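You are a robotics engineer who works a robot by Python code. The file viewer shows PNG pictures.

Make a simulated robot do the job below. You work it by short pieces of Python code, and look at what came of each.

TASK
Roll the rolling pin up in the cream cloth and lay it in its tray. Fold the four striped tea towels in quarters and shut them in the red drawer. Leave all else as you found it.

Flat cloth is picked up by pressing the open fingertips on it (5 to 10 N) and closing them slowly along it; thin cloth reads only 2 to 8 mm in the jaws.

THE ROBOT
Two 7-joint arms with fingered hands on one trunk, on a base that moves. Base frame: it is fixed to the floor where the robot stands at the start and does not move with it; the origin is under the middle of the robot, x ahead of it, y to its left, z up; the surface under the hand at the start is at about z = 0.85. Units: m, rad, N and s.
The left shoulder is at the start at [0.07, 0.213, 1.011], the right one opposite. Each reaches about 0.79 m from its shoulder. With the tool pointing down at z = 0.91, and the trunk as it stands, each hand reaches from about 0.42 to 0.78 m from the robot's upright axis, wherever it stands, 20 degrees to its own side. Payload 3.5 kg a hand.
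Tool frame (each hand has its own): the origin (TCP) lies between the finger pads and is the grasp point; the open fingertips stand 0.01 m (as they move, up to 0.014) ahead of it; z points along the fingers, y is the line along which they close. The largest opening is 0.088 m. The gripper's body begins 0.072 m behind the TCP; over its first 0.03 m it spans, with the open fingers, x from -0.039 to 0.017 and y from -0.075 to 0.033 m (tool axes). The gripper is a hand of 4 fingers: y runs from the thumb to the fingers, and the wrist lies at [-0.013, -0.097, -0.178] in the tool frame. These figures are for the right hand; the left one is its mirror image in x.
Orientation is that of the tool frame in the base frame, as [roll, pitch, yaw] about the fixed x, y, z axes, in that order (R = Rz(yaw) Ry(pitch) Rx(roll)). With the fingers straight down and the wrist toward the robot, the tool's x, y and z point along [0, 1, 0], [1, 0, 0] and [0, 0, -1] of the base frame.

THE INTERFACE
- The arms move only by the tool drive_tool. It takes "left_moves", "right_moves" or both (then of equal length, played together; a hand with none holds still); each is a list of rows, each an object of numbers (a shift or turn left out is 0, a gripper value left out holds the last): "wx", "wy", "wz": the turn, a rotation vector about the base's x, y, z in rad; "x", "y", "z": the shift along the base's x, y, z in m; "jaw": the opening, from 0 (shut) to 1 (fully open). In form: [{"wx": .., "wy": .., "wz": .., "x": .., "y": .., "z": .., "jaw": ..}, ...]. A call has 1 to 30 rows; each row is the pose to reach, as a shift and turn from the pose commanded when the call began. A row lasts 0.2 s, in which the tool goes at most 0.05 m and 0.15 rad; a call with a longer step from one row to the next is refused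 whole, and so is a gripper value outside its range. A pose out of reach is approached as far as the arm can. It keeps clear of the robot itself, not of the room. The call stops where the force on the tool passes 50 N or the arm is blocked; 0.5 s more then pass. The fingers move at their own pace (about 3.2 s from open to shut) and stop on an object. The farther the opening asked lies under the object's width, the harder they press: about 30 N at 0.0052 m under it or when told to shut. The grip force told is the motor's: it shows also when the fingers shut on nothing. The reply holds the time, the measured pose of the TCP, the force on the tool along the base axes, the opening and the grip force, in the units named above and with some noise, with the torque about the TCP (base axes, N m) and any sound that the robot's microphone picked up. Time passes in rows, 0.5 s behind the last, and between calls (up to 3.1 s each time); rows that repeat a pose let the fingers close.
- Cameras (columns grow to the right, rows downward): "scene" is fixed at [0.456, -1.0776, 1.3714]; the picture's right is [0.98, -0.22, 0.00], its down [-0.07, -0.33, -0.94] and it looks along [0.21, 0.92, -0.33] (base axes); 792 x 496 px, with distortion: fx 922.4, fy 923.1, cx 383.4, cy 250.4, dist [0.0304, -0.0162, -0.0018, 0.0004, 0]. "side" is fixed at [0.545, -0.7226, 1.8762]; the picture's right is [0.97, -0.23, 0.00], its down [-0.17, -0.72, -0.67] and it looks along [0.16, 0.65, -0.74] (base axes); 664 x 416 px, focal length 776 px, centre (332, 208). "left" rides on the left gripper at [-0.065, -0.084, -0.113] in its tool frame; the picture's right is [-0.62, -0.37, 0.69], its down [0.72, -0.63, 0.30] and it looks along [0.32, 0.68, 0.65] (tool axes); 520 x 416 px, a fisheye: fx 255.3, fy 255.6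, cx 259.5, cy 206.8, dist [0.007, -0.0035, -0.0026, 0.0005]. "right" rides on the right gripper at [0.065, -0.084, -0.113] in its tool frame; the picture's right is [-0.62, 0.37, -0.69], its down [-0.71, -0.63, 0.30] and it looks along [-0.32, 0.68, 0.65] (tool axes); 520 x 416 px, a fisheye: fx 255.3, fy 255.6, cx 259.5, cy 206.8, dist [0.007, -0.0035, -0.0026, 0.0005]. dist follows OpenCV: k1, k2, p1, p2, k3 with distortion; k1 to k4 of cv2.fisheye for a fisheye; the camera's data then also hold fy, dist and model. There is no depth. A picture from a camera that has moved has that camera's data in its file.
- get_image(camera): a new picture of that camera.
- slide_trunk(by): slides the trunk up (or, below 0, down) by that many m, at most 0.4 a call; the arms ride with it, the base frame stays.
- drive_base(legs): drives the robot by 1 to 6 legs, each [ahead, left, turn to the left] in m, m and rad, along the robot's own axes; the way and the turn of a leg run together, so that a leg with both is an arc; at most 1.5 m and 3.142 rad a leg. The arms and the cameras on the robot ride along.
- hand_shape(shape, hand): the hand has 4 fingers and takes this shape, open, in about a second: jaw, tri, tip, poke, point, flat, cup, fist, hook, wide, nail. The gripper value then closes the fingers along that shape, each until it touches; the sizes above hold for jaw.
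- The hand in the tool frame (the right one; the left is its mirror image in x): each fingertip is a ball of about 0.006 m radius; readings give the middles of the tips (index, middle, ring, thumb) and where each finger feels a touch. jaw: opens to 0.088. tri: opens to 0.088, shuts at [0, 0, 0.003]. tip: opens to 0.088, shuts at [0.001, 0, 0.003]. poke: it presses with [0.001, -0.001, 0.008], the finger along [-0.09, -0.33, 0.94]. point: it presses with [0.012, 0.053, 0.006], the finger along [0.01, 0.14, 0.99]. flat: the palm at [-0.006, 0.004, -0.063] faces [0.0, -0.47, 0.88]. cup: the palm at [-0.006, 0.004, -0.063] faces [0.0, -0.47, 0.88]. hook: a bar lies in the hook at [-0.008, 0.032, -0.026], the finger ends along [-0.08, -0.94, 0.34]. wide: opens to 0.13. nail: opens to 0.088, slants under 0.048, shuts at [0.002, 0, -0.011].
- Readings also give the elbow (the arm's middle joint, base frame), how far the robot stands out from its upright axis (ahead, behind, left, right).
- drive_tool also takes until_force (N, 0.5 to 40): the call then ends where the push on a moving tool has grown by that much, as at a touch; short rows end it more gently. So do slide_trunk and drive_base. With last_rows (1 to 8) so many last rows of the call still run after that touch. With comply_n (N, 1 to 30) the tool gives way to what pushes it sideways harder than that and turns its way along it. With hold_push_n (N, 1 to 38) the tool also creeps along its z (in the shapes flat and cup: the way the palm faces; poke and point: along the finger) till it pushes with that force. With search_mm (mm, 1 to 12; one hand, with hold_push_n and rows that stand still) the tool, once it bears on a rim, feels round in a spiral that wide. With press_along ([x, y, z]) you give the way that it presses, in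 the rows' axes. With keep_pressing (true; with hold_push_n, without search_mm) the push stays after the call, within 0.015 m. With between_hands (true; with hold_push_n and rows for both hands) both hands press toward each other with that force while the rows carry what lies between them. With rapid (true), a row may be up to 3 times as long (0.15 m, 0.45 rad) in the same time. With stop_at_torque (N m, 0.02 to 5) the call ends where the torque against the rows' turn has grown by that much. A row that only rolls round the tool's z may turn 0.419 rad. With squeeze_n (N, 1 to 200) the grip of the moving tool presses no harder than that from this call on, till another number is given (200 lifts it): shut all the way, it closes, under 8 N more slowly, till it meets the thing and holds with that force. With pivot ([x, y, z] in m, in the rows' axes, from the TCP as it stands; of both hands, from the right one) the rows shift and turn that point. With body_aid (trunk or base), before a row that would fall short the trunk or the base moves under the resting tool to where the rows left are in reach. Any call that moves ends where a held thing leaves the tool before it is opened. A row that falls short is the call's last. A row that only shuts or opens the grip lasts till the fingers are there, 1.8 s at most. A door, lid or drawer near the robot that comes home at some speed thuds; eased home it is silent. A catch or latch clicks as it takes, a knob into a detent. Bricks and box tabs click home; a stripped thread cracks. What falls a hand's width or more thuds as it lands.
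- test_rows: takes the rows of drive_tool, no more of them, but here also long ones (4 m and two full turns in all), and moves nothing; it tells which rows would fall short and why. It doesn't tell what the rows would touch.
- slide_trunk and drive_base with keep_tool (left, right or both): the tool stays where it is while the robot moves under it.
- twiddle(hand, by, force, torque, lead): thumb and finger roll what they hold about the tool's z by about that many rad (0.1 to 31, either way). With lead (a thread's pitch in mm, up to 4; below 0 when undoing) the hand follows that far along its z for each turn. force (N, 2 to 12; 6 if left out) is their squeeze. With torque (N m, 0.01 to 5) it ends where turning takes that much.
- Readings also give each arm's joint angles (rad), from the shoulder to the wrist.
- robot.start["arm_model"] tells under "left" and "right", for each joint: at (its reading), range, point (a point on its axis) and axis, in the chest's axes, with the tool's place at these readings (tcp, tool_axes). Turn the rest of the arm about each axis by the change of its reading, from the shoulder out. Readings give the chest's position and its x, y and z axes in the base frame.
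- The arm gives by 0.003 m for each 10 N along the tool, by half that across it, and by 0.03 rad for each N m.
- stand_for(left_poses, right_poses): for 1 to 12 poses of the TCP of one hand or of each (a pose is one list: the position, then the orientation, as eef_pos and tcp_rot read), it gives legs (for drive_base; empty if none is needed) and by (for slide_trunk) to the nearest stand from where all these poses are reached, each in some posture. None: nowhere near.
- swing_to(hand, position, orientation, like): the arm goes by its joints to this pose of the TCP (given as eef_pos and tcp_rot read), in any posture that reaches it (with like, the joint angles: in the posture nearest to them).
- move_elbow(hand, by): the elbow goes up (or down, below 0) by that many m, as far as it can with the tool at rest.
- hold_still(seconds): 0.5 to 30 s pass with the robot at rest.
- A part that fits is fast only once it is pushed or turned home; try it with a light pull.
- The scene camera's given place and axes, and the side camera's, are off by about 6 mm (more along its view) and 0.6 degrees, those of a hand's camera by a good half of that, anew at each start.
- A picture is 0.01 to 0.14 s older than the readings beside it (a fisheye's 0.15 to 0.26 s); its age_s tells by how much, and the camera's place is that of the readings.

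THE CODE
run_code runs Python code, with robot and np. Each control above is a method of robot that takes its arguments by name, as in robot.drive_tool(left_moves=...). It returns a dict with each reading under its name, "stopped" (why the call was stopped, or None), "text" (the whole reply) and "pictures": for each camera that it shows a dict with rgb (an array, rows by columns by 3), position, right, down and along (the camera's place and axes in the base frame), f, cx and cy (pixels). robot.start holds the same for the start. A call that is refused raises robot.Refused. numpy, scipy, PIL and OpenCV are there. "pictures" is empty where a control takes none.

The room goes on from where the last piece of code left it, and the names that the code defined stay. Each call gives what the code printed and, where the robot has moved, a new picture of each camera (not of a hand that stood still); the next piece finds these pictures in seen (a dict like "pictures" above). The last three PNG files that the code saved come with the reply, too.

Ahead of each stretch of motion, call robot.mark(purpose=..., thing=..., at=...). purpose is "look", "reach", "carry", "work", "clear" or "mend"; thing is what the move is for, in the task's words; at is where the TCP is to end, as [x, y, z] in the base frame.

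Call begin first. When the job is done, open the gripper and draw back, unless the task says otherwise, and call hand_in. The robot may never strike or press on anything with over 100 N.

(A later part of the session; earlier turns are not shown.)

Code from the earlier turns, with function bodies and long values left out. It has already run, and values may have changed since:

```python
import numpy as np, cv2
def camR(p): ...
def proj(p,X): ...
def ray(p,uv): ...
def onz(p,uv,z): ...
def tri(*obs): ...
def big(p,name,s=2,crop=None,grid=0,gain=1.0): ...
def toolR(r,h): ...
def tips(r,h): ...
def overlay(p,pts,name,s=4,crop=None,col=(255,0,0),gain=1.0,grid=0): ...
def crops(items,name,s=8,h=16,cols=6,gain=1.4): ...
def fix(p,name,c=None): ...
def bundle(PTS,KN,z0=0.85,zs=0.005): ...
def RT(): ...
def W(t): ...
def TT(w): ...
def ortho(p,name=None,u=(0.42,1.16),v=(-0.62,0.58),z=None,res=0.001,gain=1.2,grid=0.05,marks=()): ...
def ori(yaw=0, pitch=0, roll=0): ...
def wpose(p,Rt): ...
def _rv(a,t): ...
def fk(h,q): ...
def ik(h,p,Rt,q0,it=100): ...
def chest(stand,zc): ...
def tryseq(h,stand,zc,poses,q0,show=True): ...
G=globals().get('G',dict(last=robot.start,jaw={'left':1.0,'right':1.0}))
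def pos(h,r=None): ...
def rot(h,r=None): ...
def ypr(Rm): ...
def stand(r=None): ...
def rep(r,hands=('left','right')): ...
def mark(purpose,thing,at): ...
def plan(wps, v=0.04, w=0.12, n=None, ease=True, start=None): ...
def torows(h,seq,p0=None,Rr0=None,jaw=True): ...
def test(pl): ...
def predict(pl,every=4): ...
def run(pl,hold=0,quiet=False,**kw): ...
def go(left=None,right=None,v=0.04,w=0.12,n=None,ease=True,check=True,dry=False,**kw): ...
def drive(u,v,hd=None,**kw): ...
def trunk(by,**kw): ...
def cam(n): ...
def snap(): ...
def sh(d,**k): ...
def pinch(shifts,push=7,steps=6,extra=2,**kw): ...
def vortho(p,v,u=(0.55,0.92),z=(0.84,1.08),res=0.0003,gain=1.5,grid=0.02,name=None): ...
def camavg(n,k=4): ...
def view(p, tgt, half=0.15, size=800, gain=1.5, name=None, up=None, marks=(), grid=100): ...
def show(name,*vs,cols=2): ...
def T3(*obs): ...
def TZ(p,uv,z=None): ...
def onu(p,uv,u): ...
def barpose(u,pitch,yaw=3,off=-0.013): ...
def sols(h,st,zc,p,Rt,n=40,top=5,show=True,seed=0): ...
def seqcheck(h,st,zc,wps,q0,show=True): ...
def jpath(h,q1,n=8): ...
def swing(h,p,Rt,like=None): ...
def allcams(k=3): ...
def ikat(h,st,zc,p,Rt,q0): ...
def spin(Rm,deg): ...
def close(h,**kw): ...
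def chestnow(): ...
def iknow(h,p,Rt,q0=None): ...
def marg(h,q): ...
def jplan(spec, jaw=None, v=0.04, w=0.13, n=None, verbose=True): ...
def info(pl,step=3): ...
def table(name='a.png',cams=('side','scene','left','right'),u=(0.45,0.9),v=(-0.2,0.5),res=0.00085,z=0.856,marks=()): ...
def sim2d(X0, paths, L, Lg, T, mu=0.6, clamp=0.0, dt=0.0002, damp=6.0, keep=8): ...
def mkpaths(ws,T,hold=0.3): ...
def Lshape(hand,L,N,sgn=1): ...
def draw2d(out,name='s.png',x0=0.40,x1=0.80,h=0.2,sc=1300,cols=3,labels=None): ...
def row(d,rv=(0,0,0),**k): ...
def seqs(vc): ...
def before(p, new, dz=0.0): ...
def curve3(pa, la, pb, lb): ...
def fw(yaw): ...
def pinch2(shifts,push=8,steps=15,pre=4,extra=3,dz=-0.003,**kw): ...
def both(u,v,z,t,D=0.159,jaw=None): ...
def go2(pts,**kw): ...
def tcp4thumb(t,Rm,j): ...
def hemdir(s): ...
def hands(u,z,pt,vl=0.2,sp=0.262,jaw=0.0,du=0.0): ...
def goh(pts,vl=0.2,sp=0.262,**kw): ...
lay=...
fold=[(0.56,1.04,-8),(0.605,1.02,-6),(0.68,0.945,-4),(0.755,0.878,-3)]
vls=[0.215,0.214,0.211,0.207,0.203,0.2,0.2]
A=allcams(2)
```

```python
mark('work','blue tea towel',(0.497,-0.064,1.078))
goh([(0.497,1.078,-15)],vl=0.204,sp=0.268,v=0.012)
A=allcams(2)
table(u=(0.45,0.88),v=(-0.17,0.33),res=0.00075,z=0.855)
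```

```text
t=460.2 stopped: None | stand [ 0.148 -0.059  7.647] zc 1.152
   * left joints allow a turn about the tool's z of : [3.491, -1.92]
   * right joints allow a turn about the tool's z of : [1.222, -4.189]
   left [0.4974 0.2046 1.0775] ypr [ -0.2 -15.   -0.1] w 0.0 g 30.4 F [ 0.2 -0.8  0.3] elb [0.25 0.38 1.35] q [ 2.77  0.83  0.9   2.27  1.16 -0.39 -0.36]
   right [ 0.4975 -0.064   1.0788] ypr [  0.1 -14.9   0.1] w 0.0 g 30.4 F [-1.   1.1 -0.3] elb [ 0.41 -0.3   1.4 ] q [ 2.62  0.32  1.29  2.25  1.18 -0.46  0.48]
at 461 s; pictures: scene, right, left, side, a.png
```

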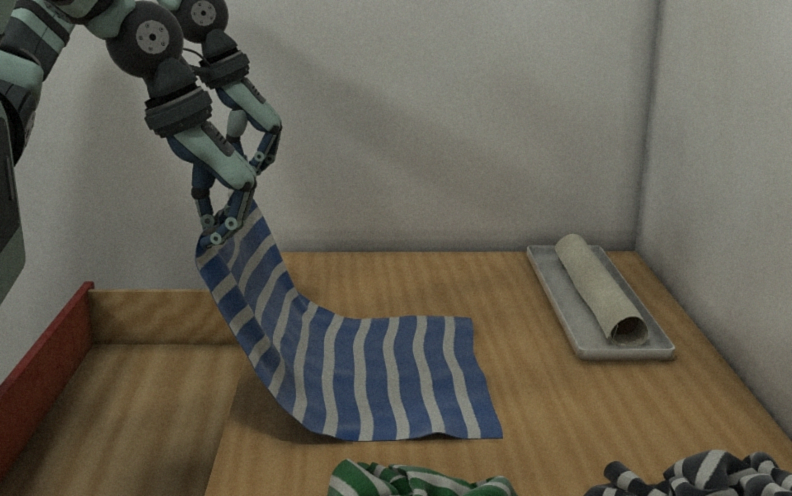

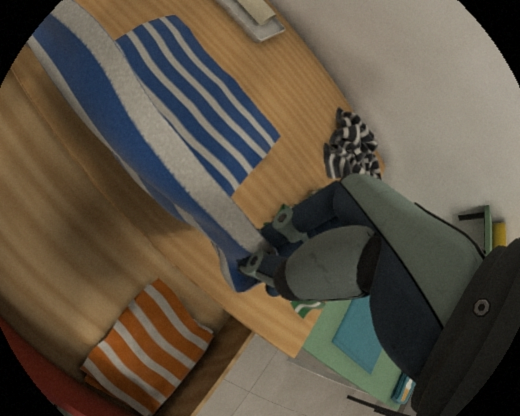

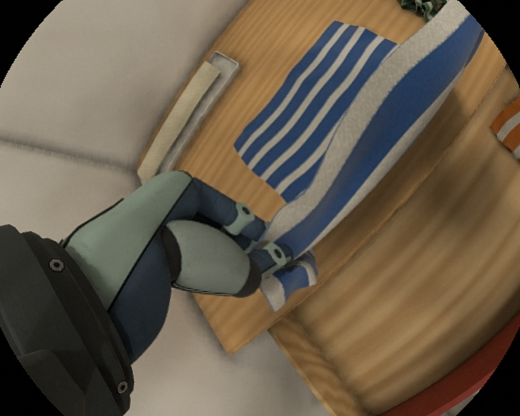

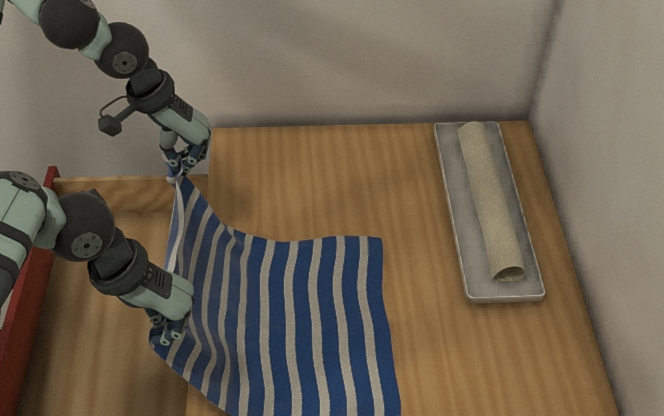

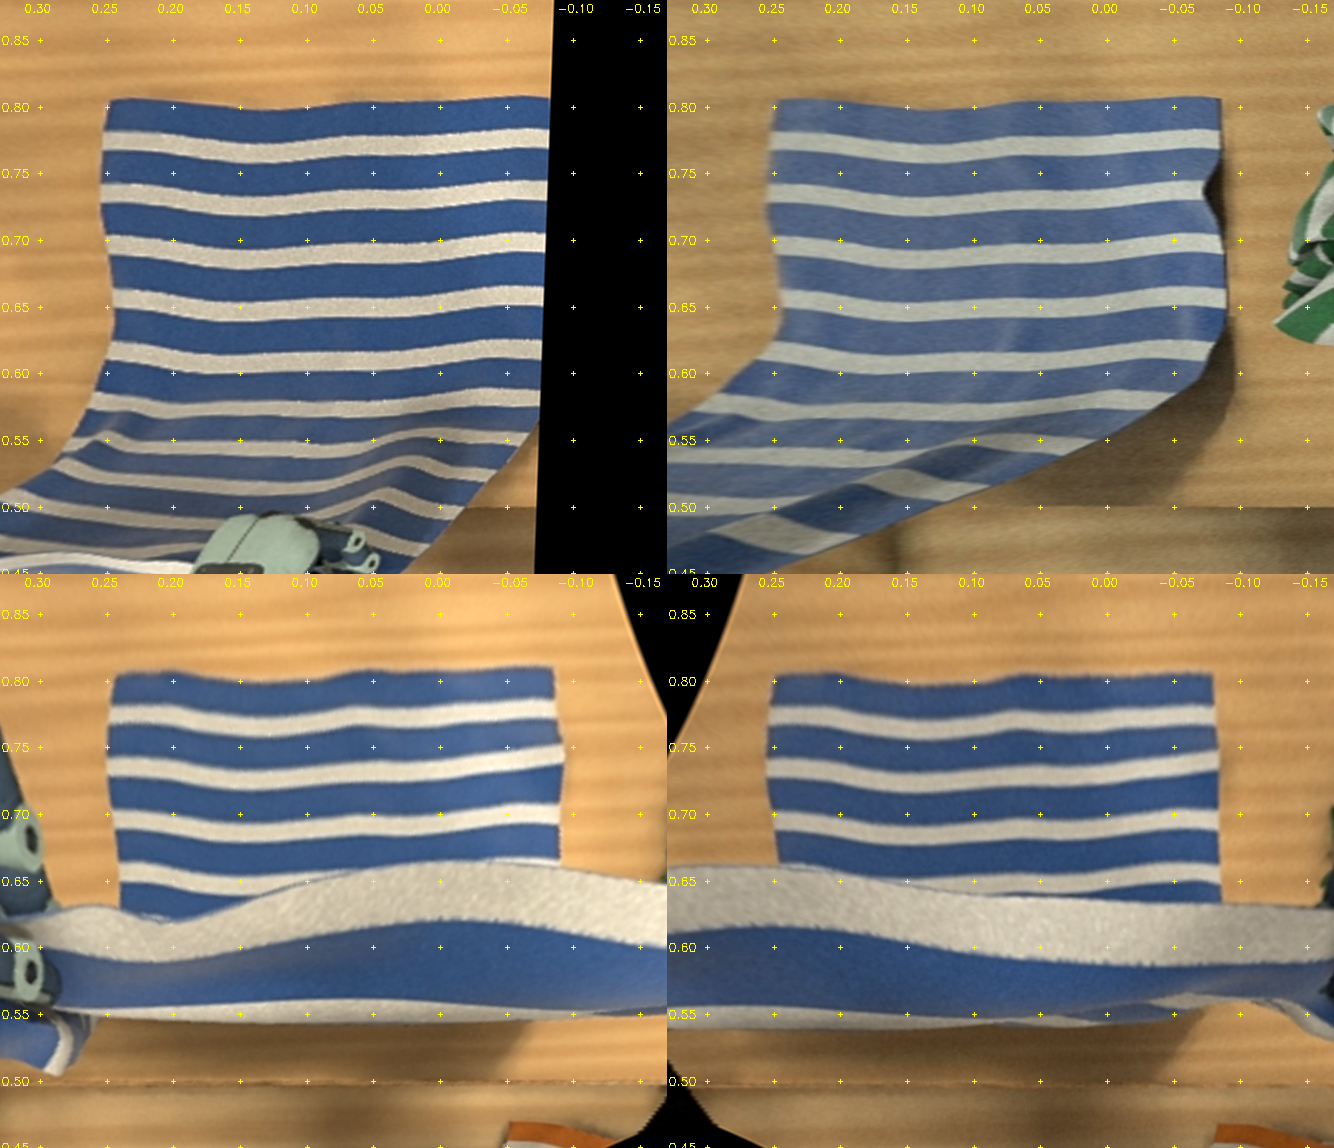

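```python
mark('work','blue tea towel',(0.745,-0.063,0.897))
goh([(0.55,1.074,-14),(0.61,1.028,-13),(0.68,0.959,-10),(0.745,0.897,-8)],vl=0.205,sp=0.268,v=0.018)
A=allcams(2)
table(u=(0.5,0.88),v=(-0.17,0.33),res=0.00075,z=0.857)
```

```text
t=465.1 stopped: None | stand [ 0.148 -0.059  7.647] zc 1.152
   * left joints allow a turn about the tool's z of : [1.222, -1.047]
   * right joints allow a turn about the tool's z of : [0.873, -1.92]
   left [0.7444 0.2046 0.8976] ypr [-0.1 -7.8  0.4] w 0.0 g 29.6 F [ 0.4 -0.6  0.2] elb [0.44 0.29 1.24] q [ 1.97  0.38  0.75  1.34  0.65 -0.1  -0.65]
   right [ 0.7445 -0.063   0.8963] ypr [ 0.  -8.2 -0.2] w 0.0 g 30.1 F [-1.   0.8 -0.1] elb [ 0.52 -0.24  1.26] q [ 2.    0.14  0.81  1.45  0.86  0.   -0.11]
at 466 s; pictures: scene, right, left, side, a.png
```

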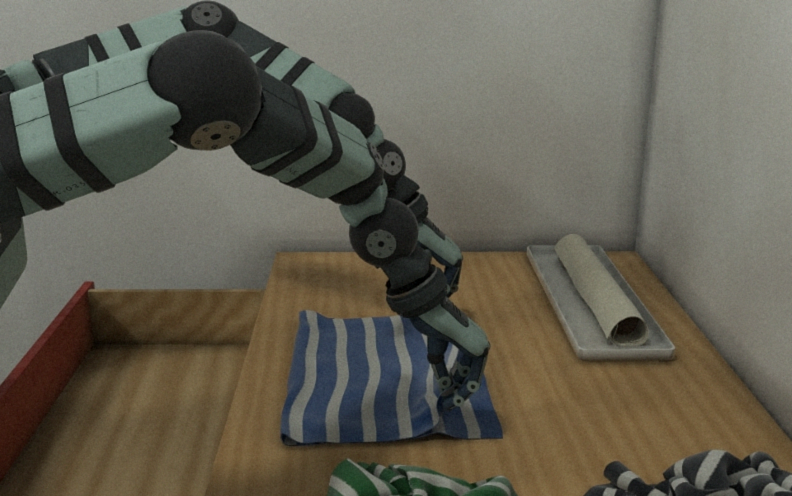

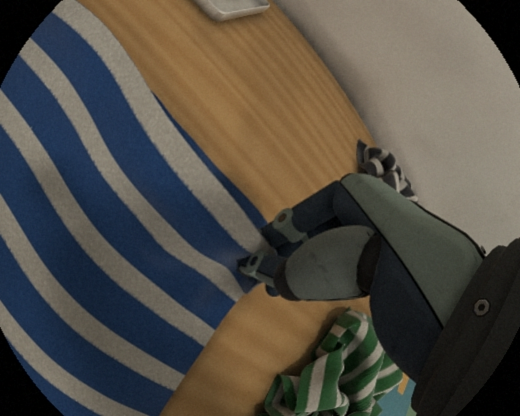

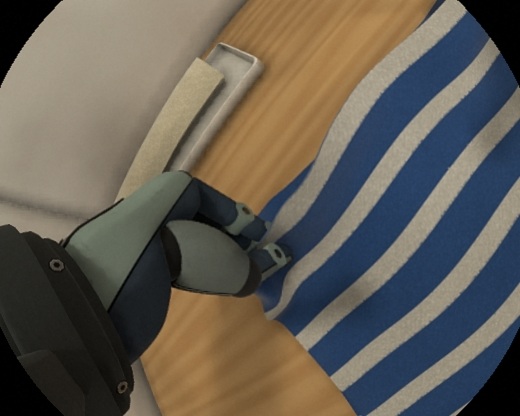

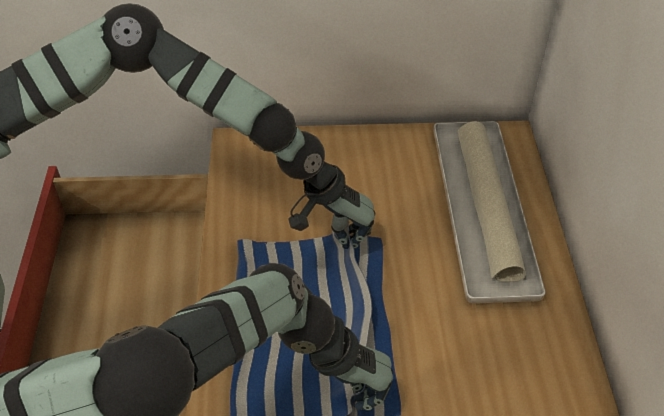

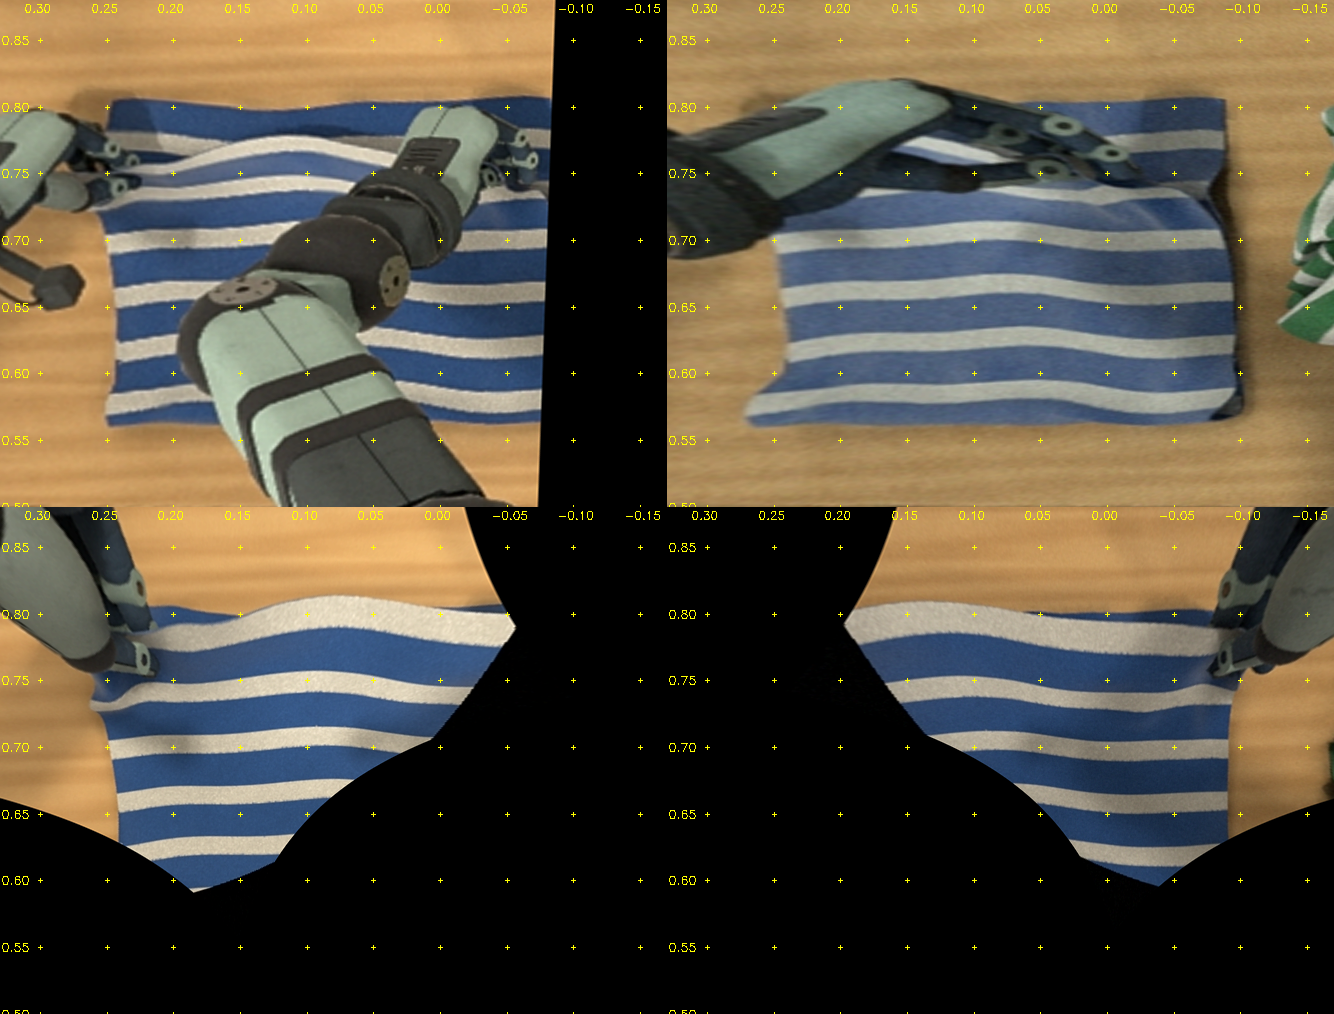

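```python
mark('work','blue tea towel',(0.778,-0.063,0.873))
goh([(0.766,0.883,-7),(0.778,0.873,-7)],vl=0.206,sp=0.268,v=0.009)
A=allcams(2)
table(u=(0.5,0.88),v=(-0.17,0.33),res=0.00075,z=0.857)
```

```text
t=467.3 stopped: None | stand [ 0.148 -0.059  7.647] zc 1.152
   * left joints allow a turn about the tool's z of : [0.873, -0.873]
   * right joints allow a turn about the tool's z of : [0.698, -1.571]
   left [0.7778 0.2061 0.8722] ypr [ 0.2 -6.9 -0.1] w 0.0 g 30.1 F [-0.  -0.3  0. ] elb [0.46 0.27 1.21] q [ 1.85  0.29  0.74  1.12  0.59 -0.17 -0.69]
   right [ 0.7775 -0.0624  0.873 ] ypr [-0. -7. -0.] w 0.0 g 29.9 F [-0.7  1.1 -0.2] elb [ 0.53 -0.23  1.23] q [ 1.9   0.09  0.76  1.26  0.79 -0.02 -0.18]
at 467 s; pictures: scene, right, left, side, a.png
```

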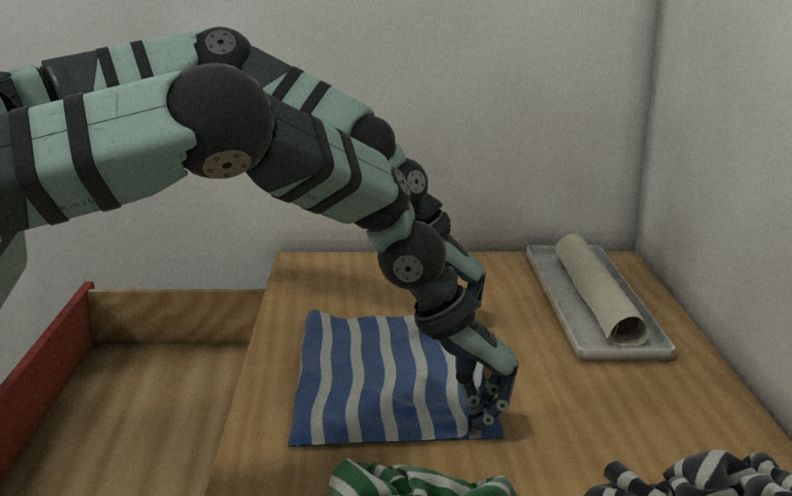

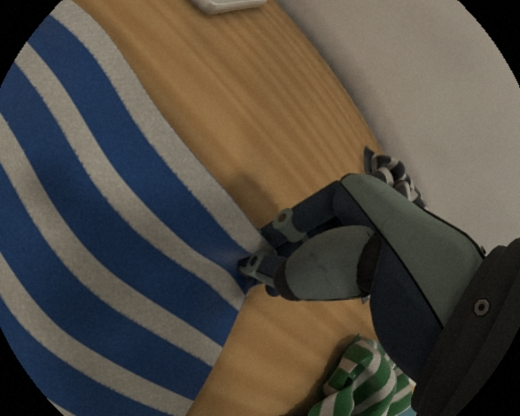

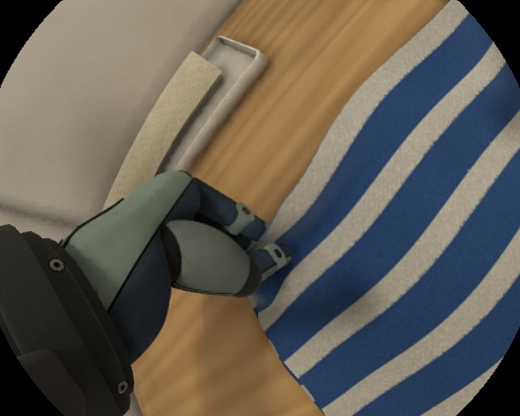

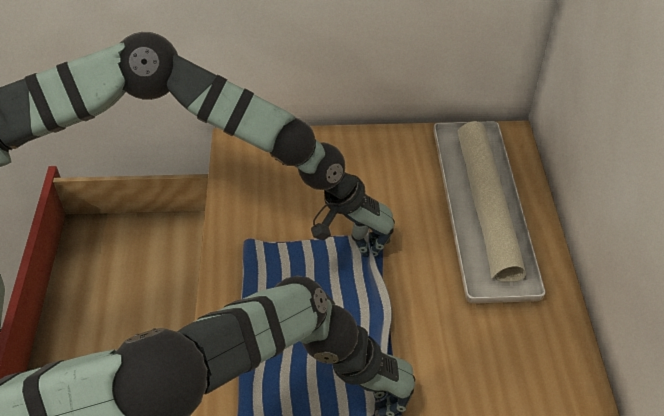

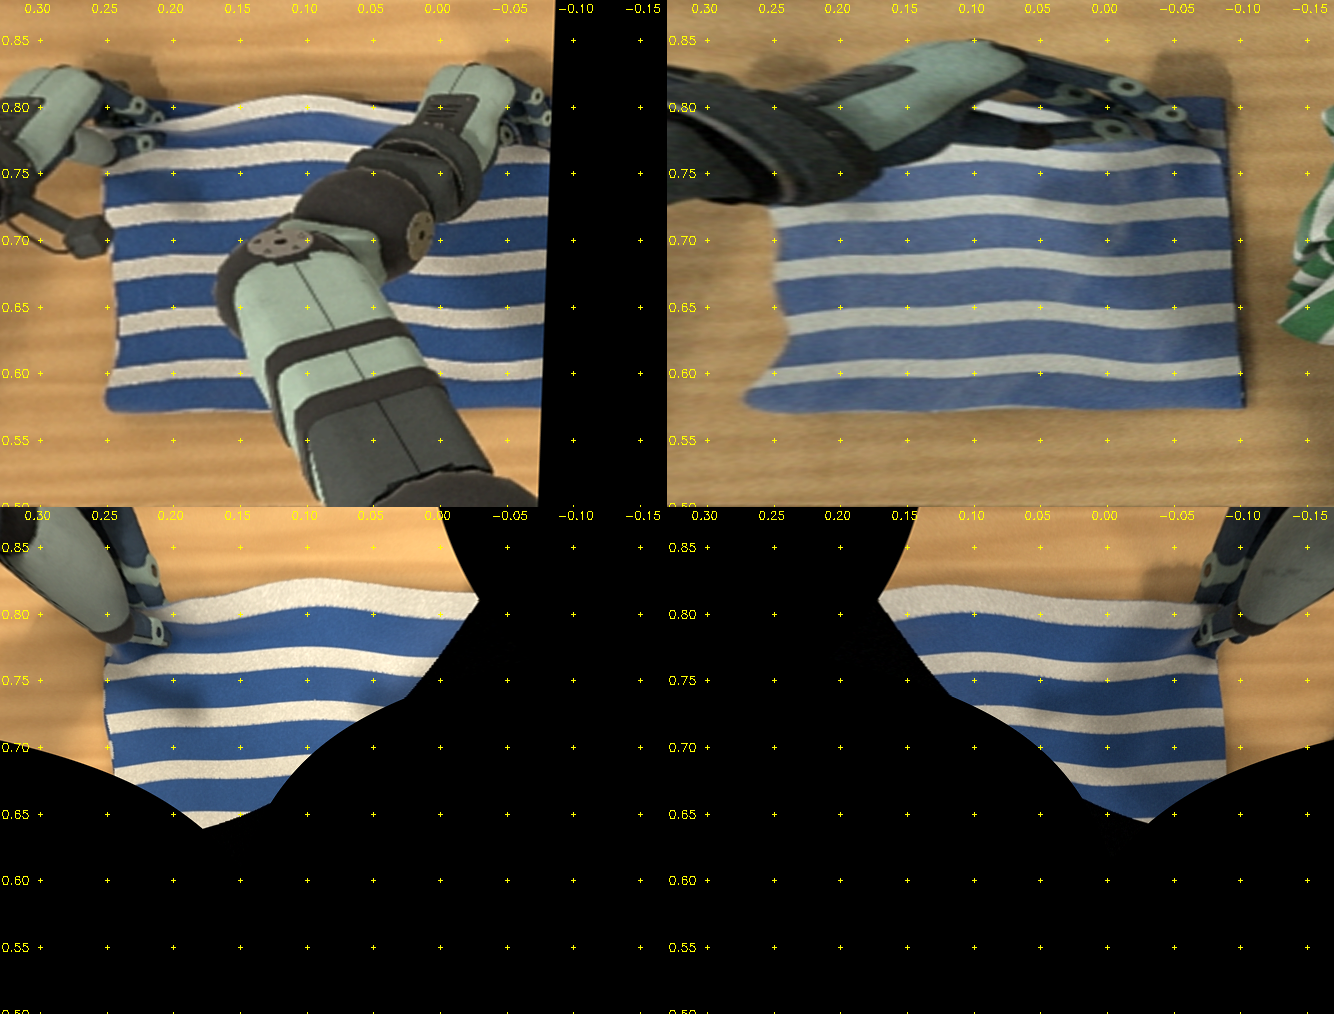

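```python
mark('clear','blue tea towel',(0.79,0.2,0.91))
rows=[sh([0.003,0,0],jaw=0.15),sh([0.008,0,0.001],jaw=0.32),sh([0.014,0,0.004],jaw=0.48),sh([0.018,0,0.012],jaw=0.55),sh([0.019,0,0.026],jaw=0.6)]
r=robot.drive_tool(left_moves=rows,right_moves=rows); rep(r); G['jaw']={'left':0.6,'right':0.6}
mark('reach','blue tea towel',(0.602,0.092,0.89))
pl=go(left=[((0.77,0.195,0.935),ori(-10,-3),0.7),((0.67,0.14,0.945),ori(-55),0.8),((0.602,0.096,0.905),ori(-90),0.85)],
      right=[((0.79,-0.05,0.93),ori(12,-3),0.7),((0.77,0.03,0.935),ori(58,0,-3),0.8),((0.76,0.088,0.905),ori(90,0,-7),0.85)],v=0.03,w=0.135)
A=allcams(2)
table(u=(0.52,0.86),v=(-0.15,0.30),res=0.00065,z=0.857)
```

```text
t=469.4 stopped: None | stand [ 0.148 -0.059  7.647] zc 1.152
   * left joints allow a turn about the tool's z of : [0.698, -0.698]
   * right joints allow a turn about the tool's z of : [0.524, -1.396]
   left [0.7968 0.2061 0.8984] ypr [ 0.2 -6.9 -0.1] w 0.0521 g 0.1 F [-0.1 -0.6  0.4] elb [0.46 0.25 1.22] q [ 1.86  0.24  0.72  0.99  0.61 -0.27 -0.7 ]
   right [ 0.7966 -0.0619  0.8995] ypr [-0.  -6.9 -0. ] w 0.0531 g 0.1 F [-1.1  0.8 -0.4] elb [ 0.53 -0.22  1.24] q [ 1.93  0.06  0.75  1.16  0.8  -0.12 -0.23]
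t=473.2 stopped: None | stand [ 0.148 -0.059  7.647] zc 1.152
   * left joints allow a turn about the tool's z of : [1.92, -3.142]
   * right joints allow a turn about the tool's z of : [1.745, -0.175]
   left [0.6018 0.0967 0.9046] ypr [-90.   -0.1   0.1] w 0.0752 g 0.0 F [ 0.1 -0.4  0.1] elb [0.41 0.32 1.26] q [ 2.08  0.49  0.65  1.72  0.19 -0.61 -1.82]
   right [0.7613 0.0875 0.9039] ypr [90.1 -0.1 -7. ] w 0.0752 g 0.1 F [-0.8  0.6 -0.3] elb [ 0.53 -0.18  1.19] q [ 1.79 -0.09  0.63  0.82  0.02 -0.69 -1.35]
at 473 s; pictures: scene, right, left, side, a.png
```

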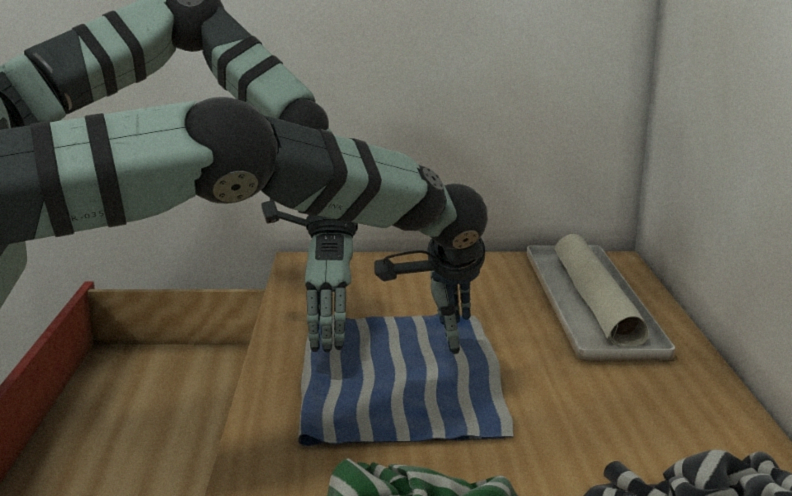

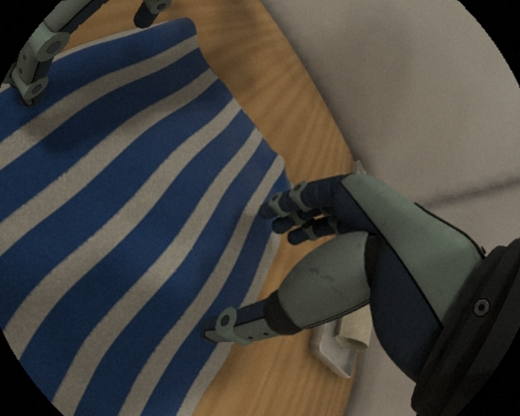

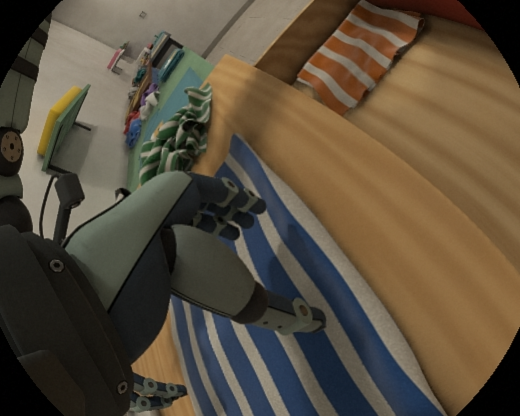

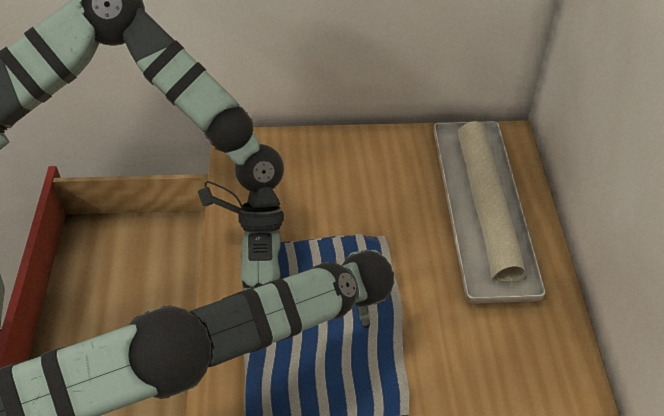

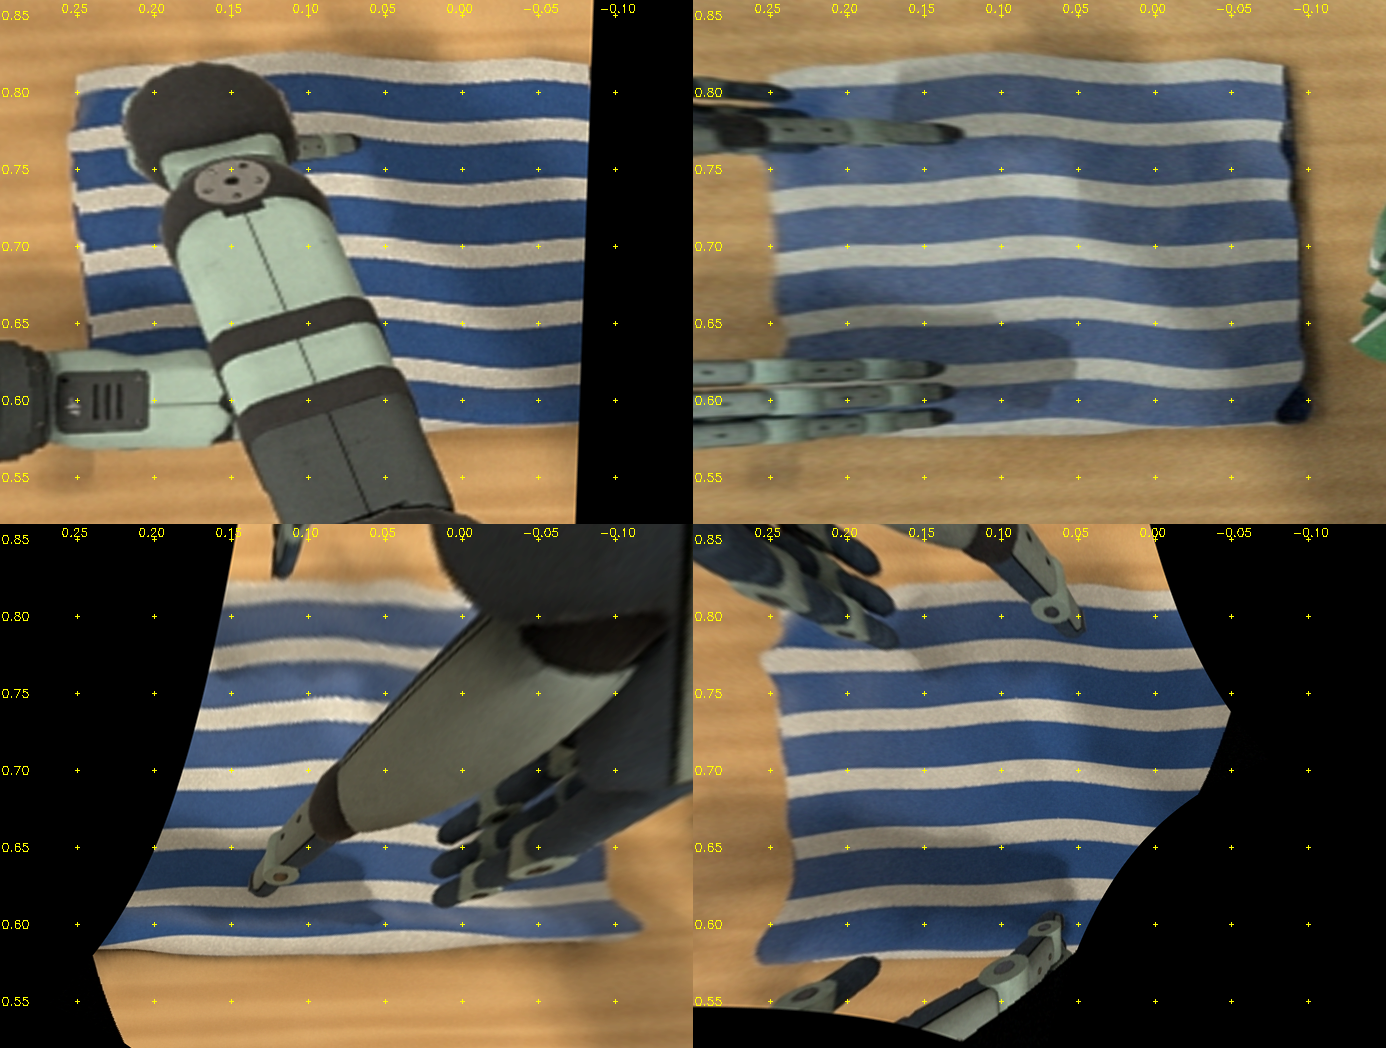

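```python
pL=np.array([0.608,0.083,0.8665]); pR=np.array([0.768,0.093,0.864])
RLl=ori(-87,0,0); RRl=ori(92,0,-7)
print(test(plan({'right':[(pR-[0,0,0.01],RRl,0.85)]})))
mark('reach','blue tea towel',pL)
go(left=[(pL,RLl,0.85)],right=[(pR,RRl,0.85)],v=0.014)
r=pinch2({'left':(0,0,0),'right':(0,0,0)})
A=allcams(2)
show('b.png',view(A['left'],(0.61,0.085,0.87),0.09,700),view(A['right'],(0.765,0.09,0.87),0.09,700),view(A['scene'],(0.69,0.08,0.87),0.14,700),view(A['side'],(0.70,0.08,0.86),0.18,700))
```

```text
['every row is in reach']
t=475.1 stopped: None | stand [ 0.148 -0.059  7.647] zc 1.152
   * left joints allow a turn about the tool's z of : [1.92, -2.618]
   * right joints allow a turn about the tool's z of : [1.571, 0.0]
   left [0.6086 0.0825 0.8671] ypr [-86.9   0.1  -0.2] w 0.0752 g 0.0 F [-0.1 -0.4  0.5] elb [0.43 0.31 1.24] q [ 1.98  0.44  0.66  1.67  0.15 -0.53 -1.78]
   right [0.767  0.0936 0.8652] ypr [91.9  0.3 -6.8] w 0.0752 g 0.1 F [-0.4  0.7 -0.2] elb [ 0.53 -0.16  1.15] q [ 1.64 -0.15  0.61  0.61 -0.02 -0.77 -1.38]
t=487.4 stopped: None | stand [ 0.148 -0.059  7.647] zc 1.152
   * left_mean force : [0.06, -0.73, 8.06]
   * right_mean force : [-1.0, 1.43, 7.87]
   * left joints allow a turn about the tool's z of : [1.92, -2.618]
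   * right joints allow a turn about the tool's z of : [1.745, 0.0]
   left [0.6089 0.0812 0.8636] ypr [-87.    0.3   0. ] w 0.0063 g 30.1 F [-0.3  1.   8.9] elb [0.43 0.31 1.24] q [ 1.96  0.44  0.65  1.66  0.13 -0.53 -1.78]
   right [0.7685 0.0932 0.8635] ypr [91.9  0.5 -7.2] w 0.0059 g 30.0 F [0.2 1.2 7.8] elb [ 0.53 -0.16  1.14] q [ 1.61 -0.16  0.6   0.56 -0.03 -0.78 -1.38]
at 487 s; pictures: scene, right, left, side, b.png
```

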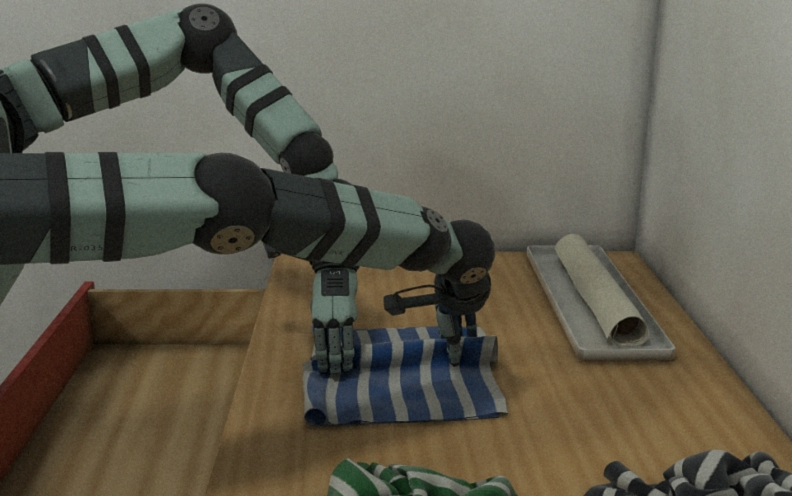

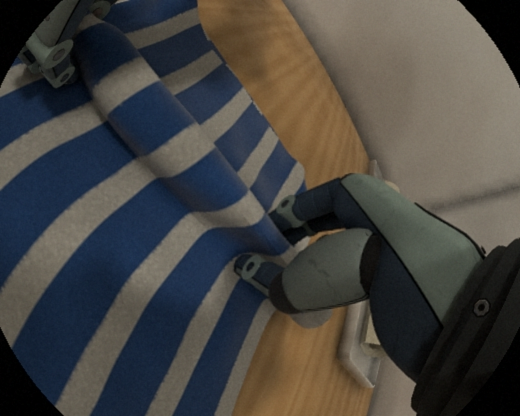

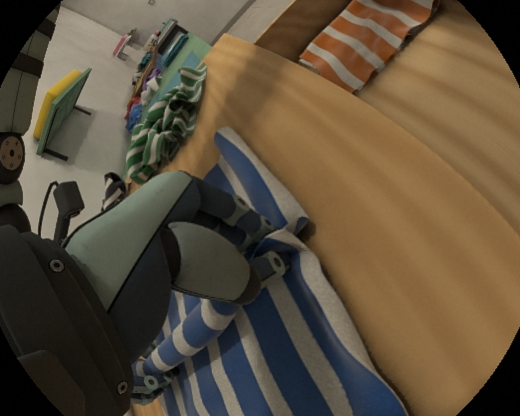

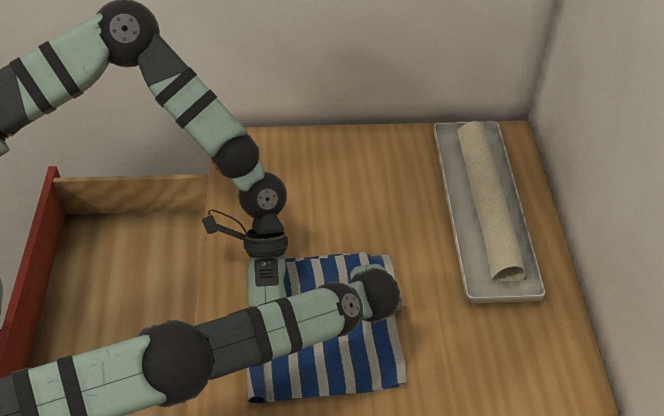

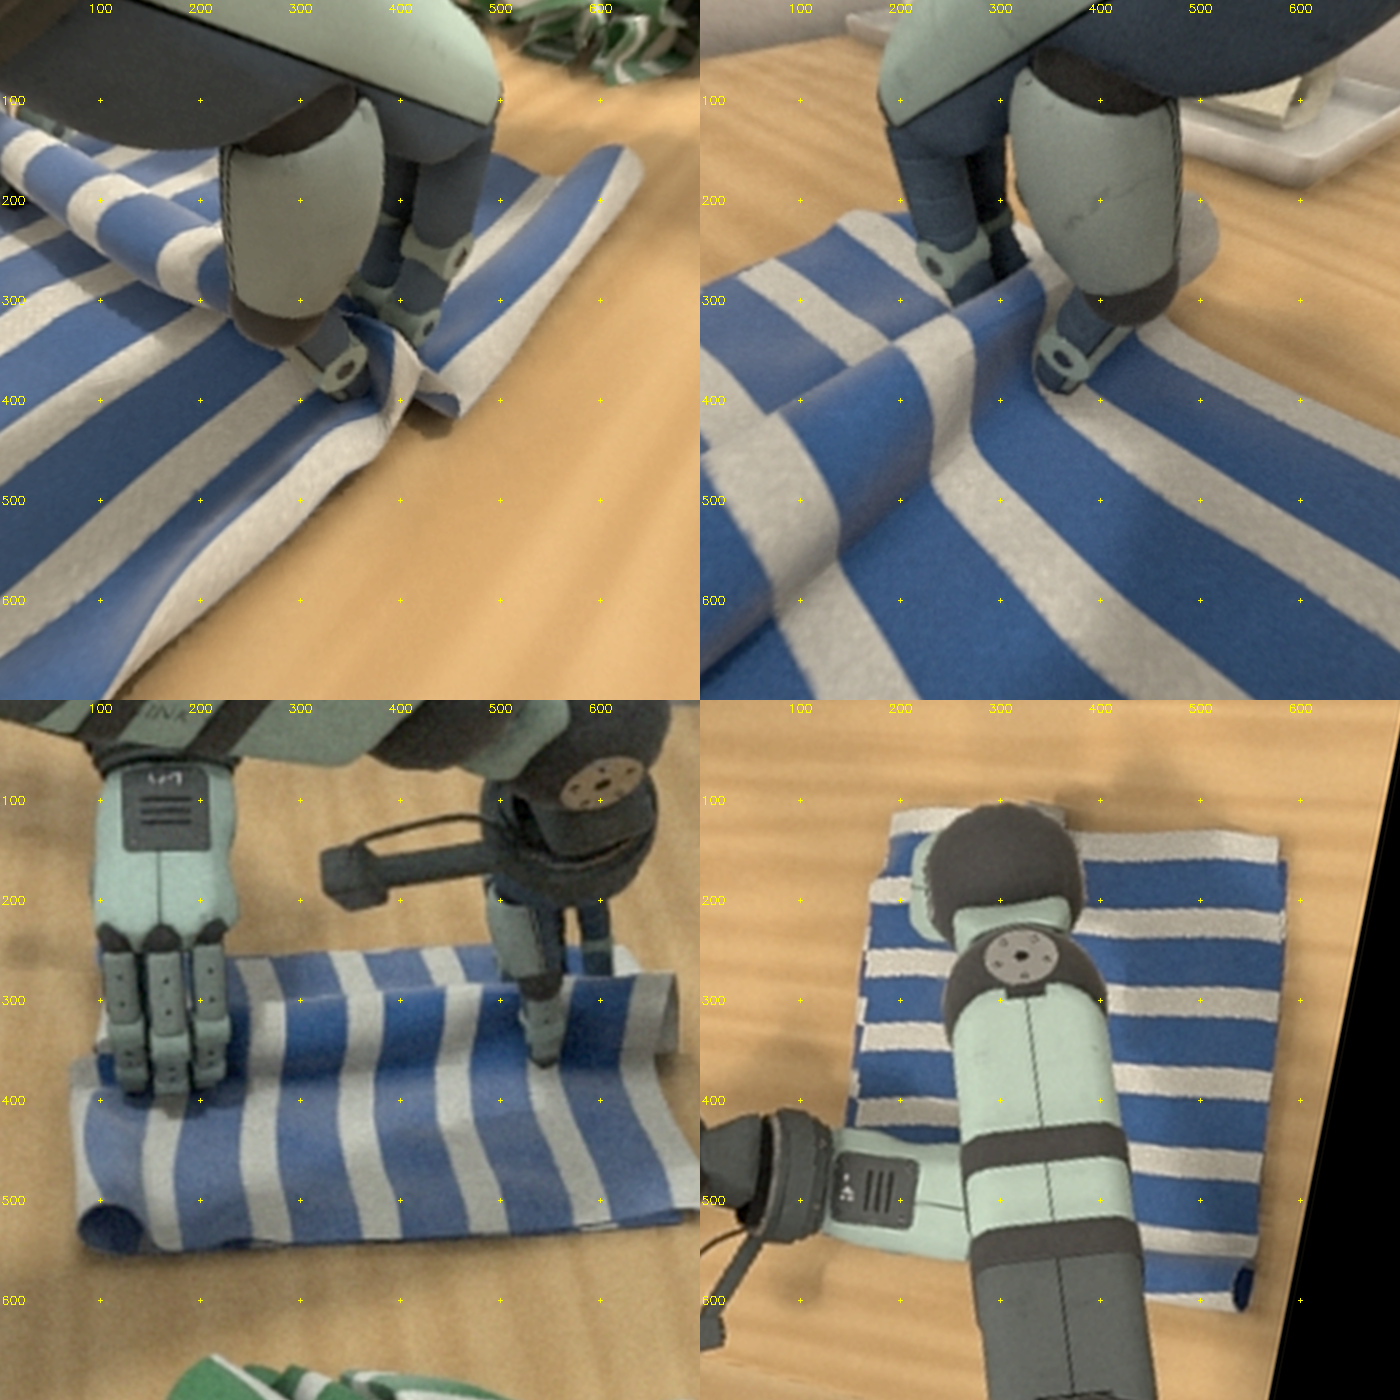

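```python
D=0.162
mark('carry','blue tea towel',(0.485,0.15,1.045))
go(left=[((0.608,0.083,0.90),None),((0.602,0.095,1.0),ori(-89)),((0.55,0.125,1.04),ori(-90)),((0.485,0.15,1.045),ori(-90,0,0))],
   right=[((0.769,0.092,0.90),None),((0.602+D,0.098,1.0),ori(91,0,-4)),((0.55+D,0.125,1.04),ori(90,0,-1)),((0.485+D,0.15,1.045),ori(90,0,0))],v=[0.015,0.025,0.025,0.025])
A=allcams(2)
c=(0.565,0.15,0.97)
V1=view(A['left'],(0.5,0.15,0.97),0.12,700);V2=view(A['right'],(0.58,0.15,0.96),0.14,700);V3=view(A['scene'],c,0.16,700);V4=view(A['side'],c,0.18,700)
show('b.png',V1,V2,V3,V4)
```

```text
t=491.5 stopped: None | stand [ 0.148 -0.059  7.647] zc 1.153
   * left joints allow a turn about the tool's z of : [1.745, -0.873]
   * right joints allow a turn about the tool's z of : [1.047, -0.698]
   left [0.4848 0.1512 1.04  ] ypr [-90.   -0.2  -0. ] w 0.003 g 30.0 F [ 0.3 -0.4 -0.1] elb [0.26 0.39 1.33] q [ 2.72  0.84  0.52  2.17  0.4  -0.79 -1.76]
   right [0.6457 0.1503 1.0384] ypr [90.3 -0.5  0.3] w 0.0033 g 29.9 F [-1.   0.9 -0.6] elb [ 0.49 -0.18  1.3 ] q [ 2.18 -0.1   0.85  1.2   0.16 -0.71 -1.07]
at 493 s; pictures: scene, right, left, side, b.png
```

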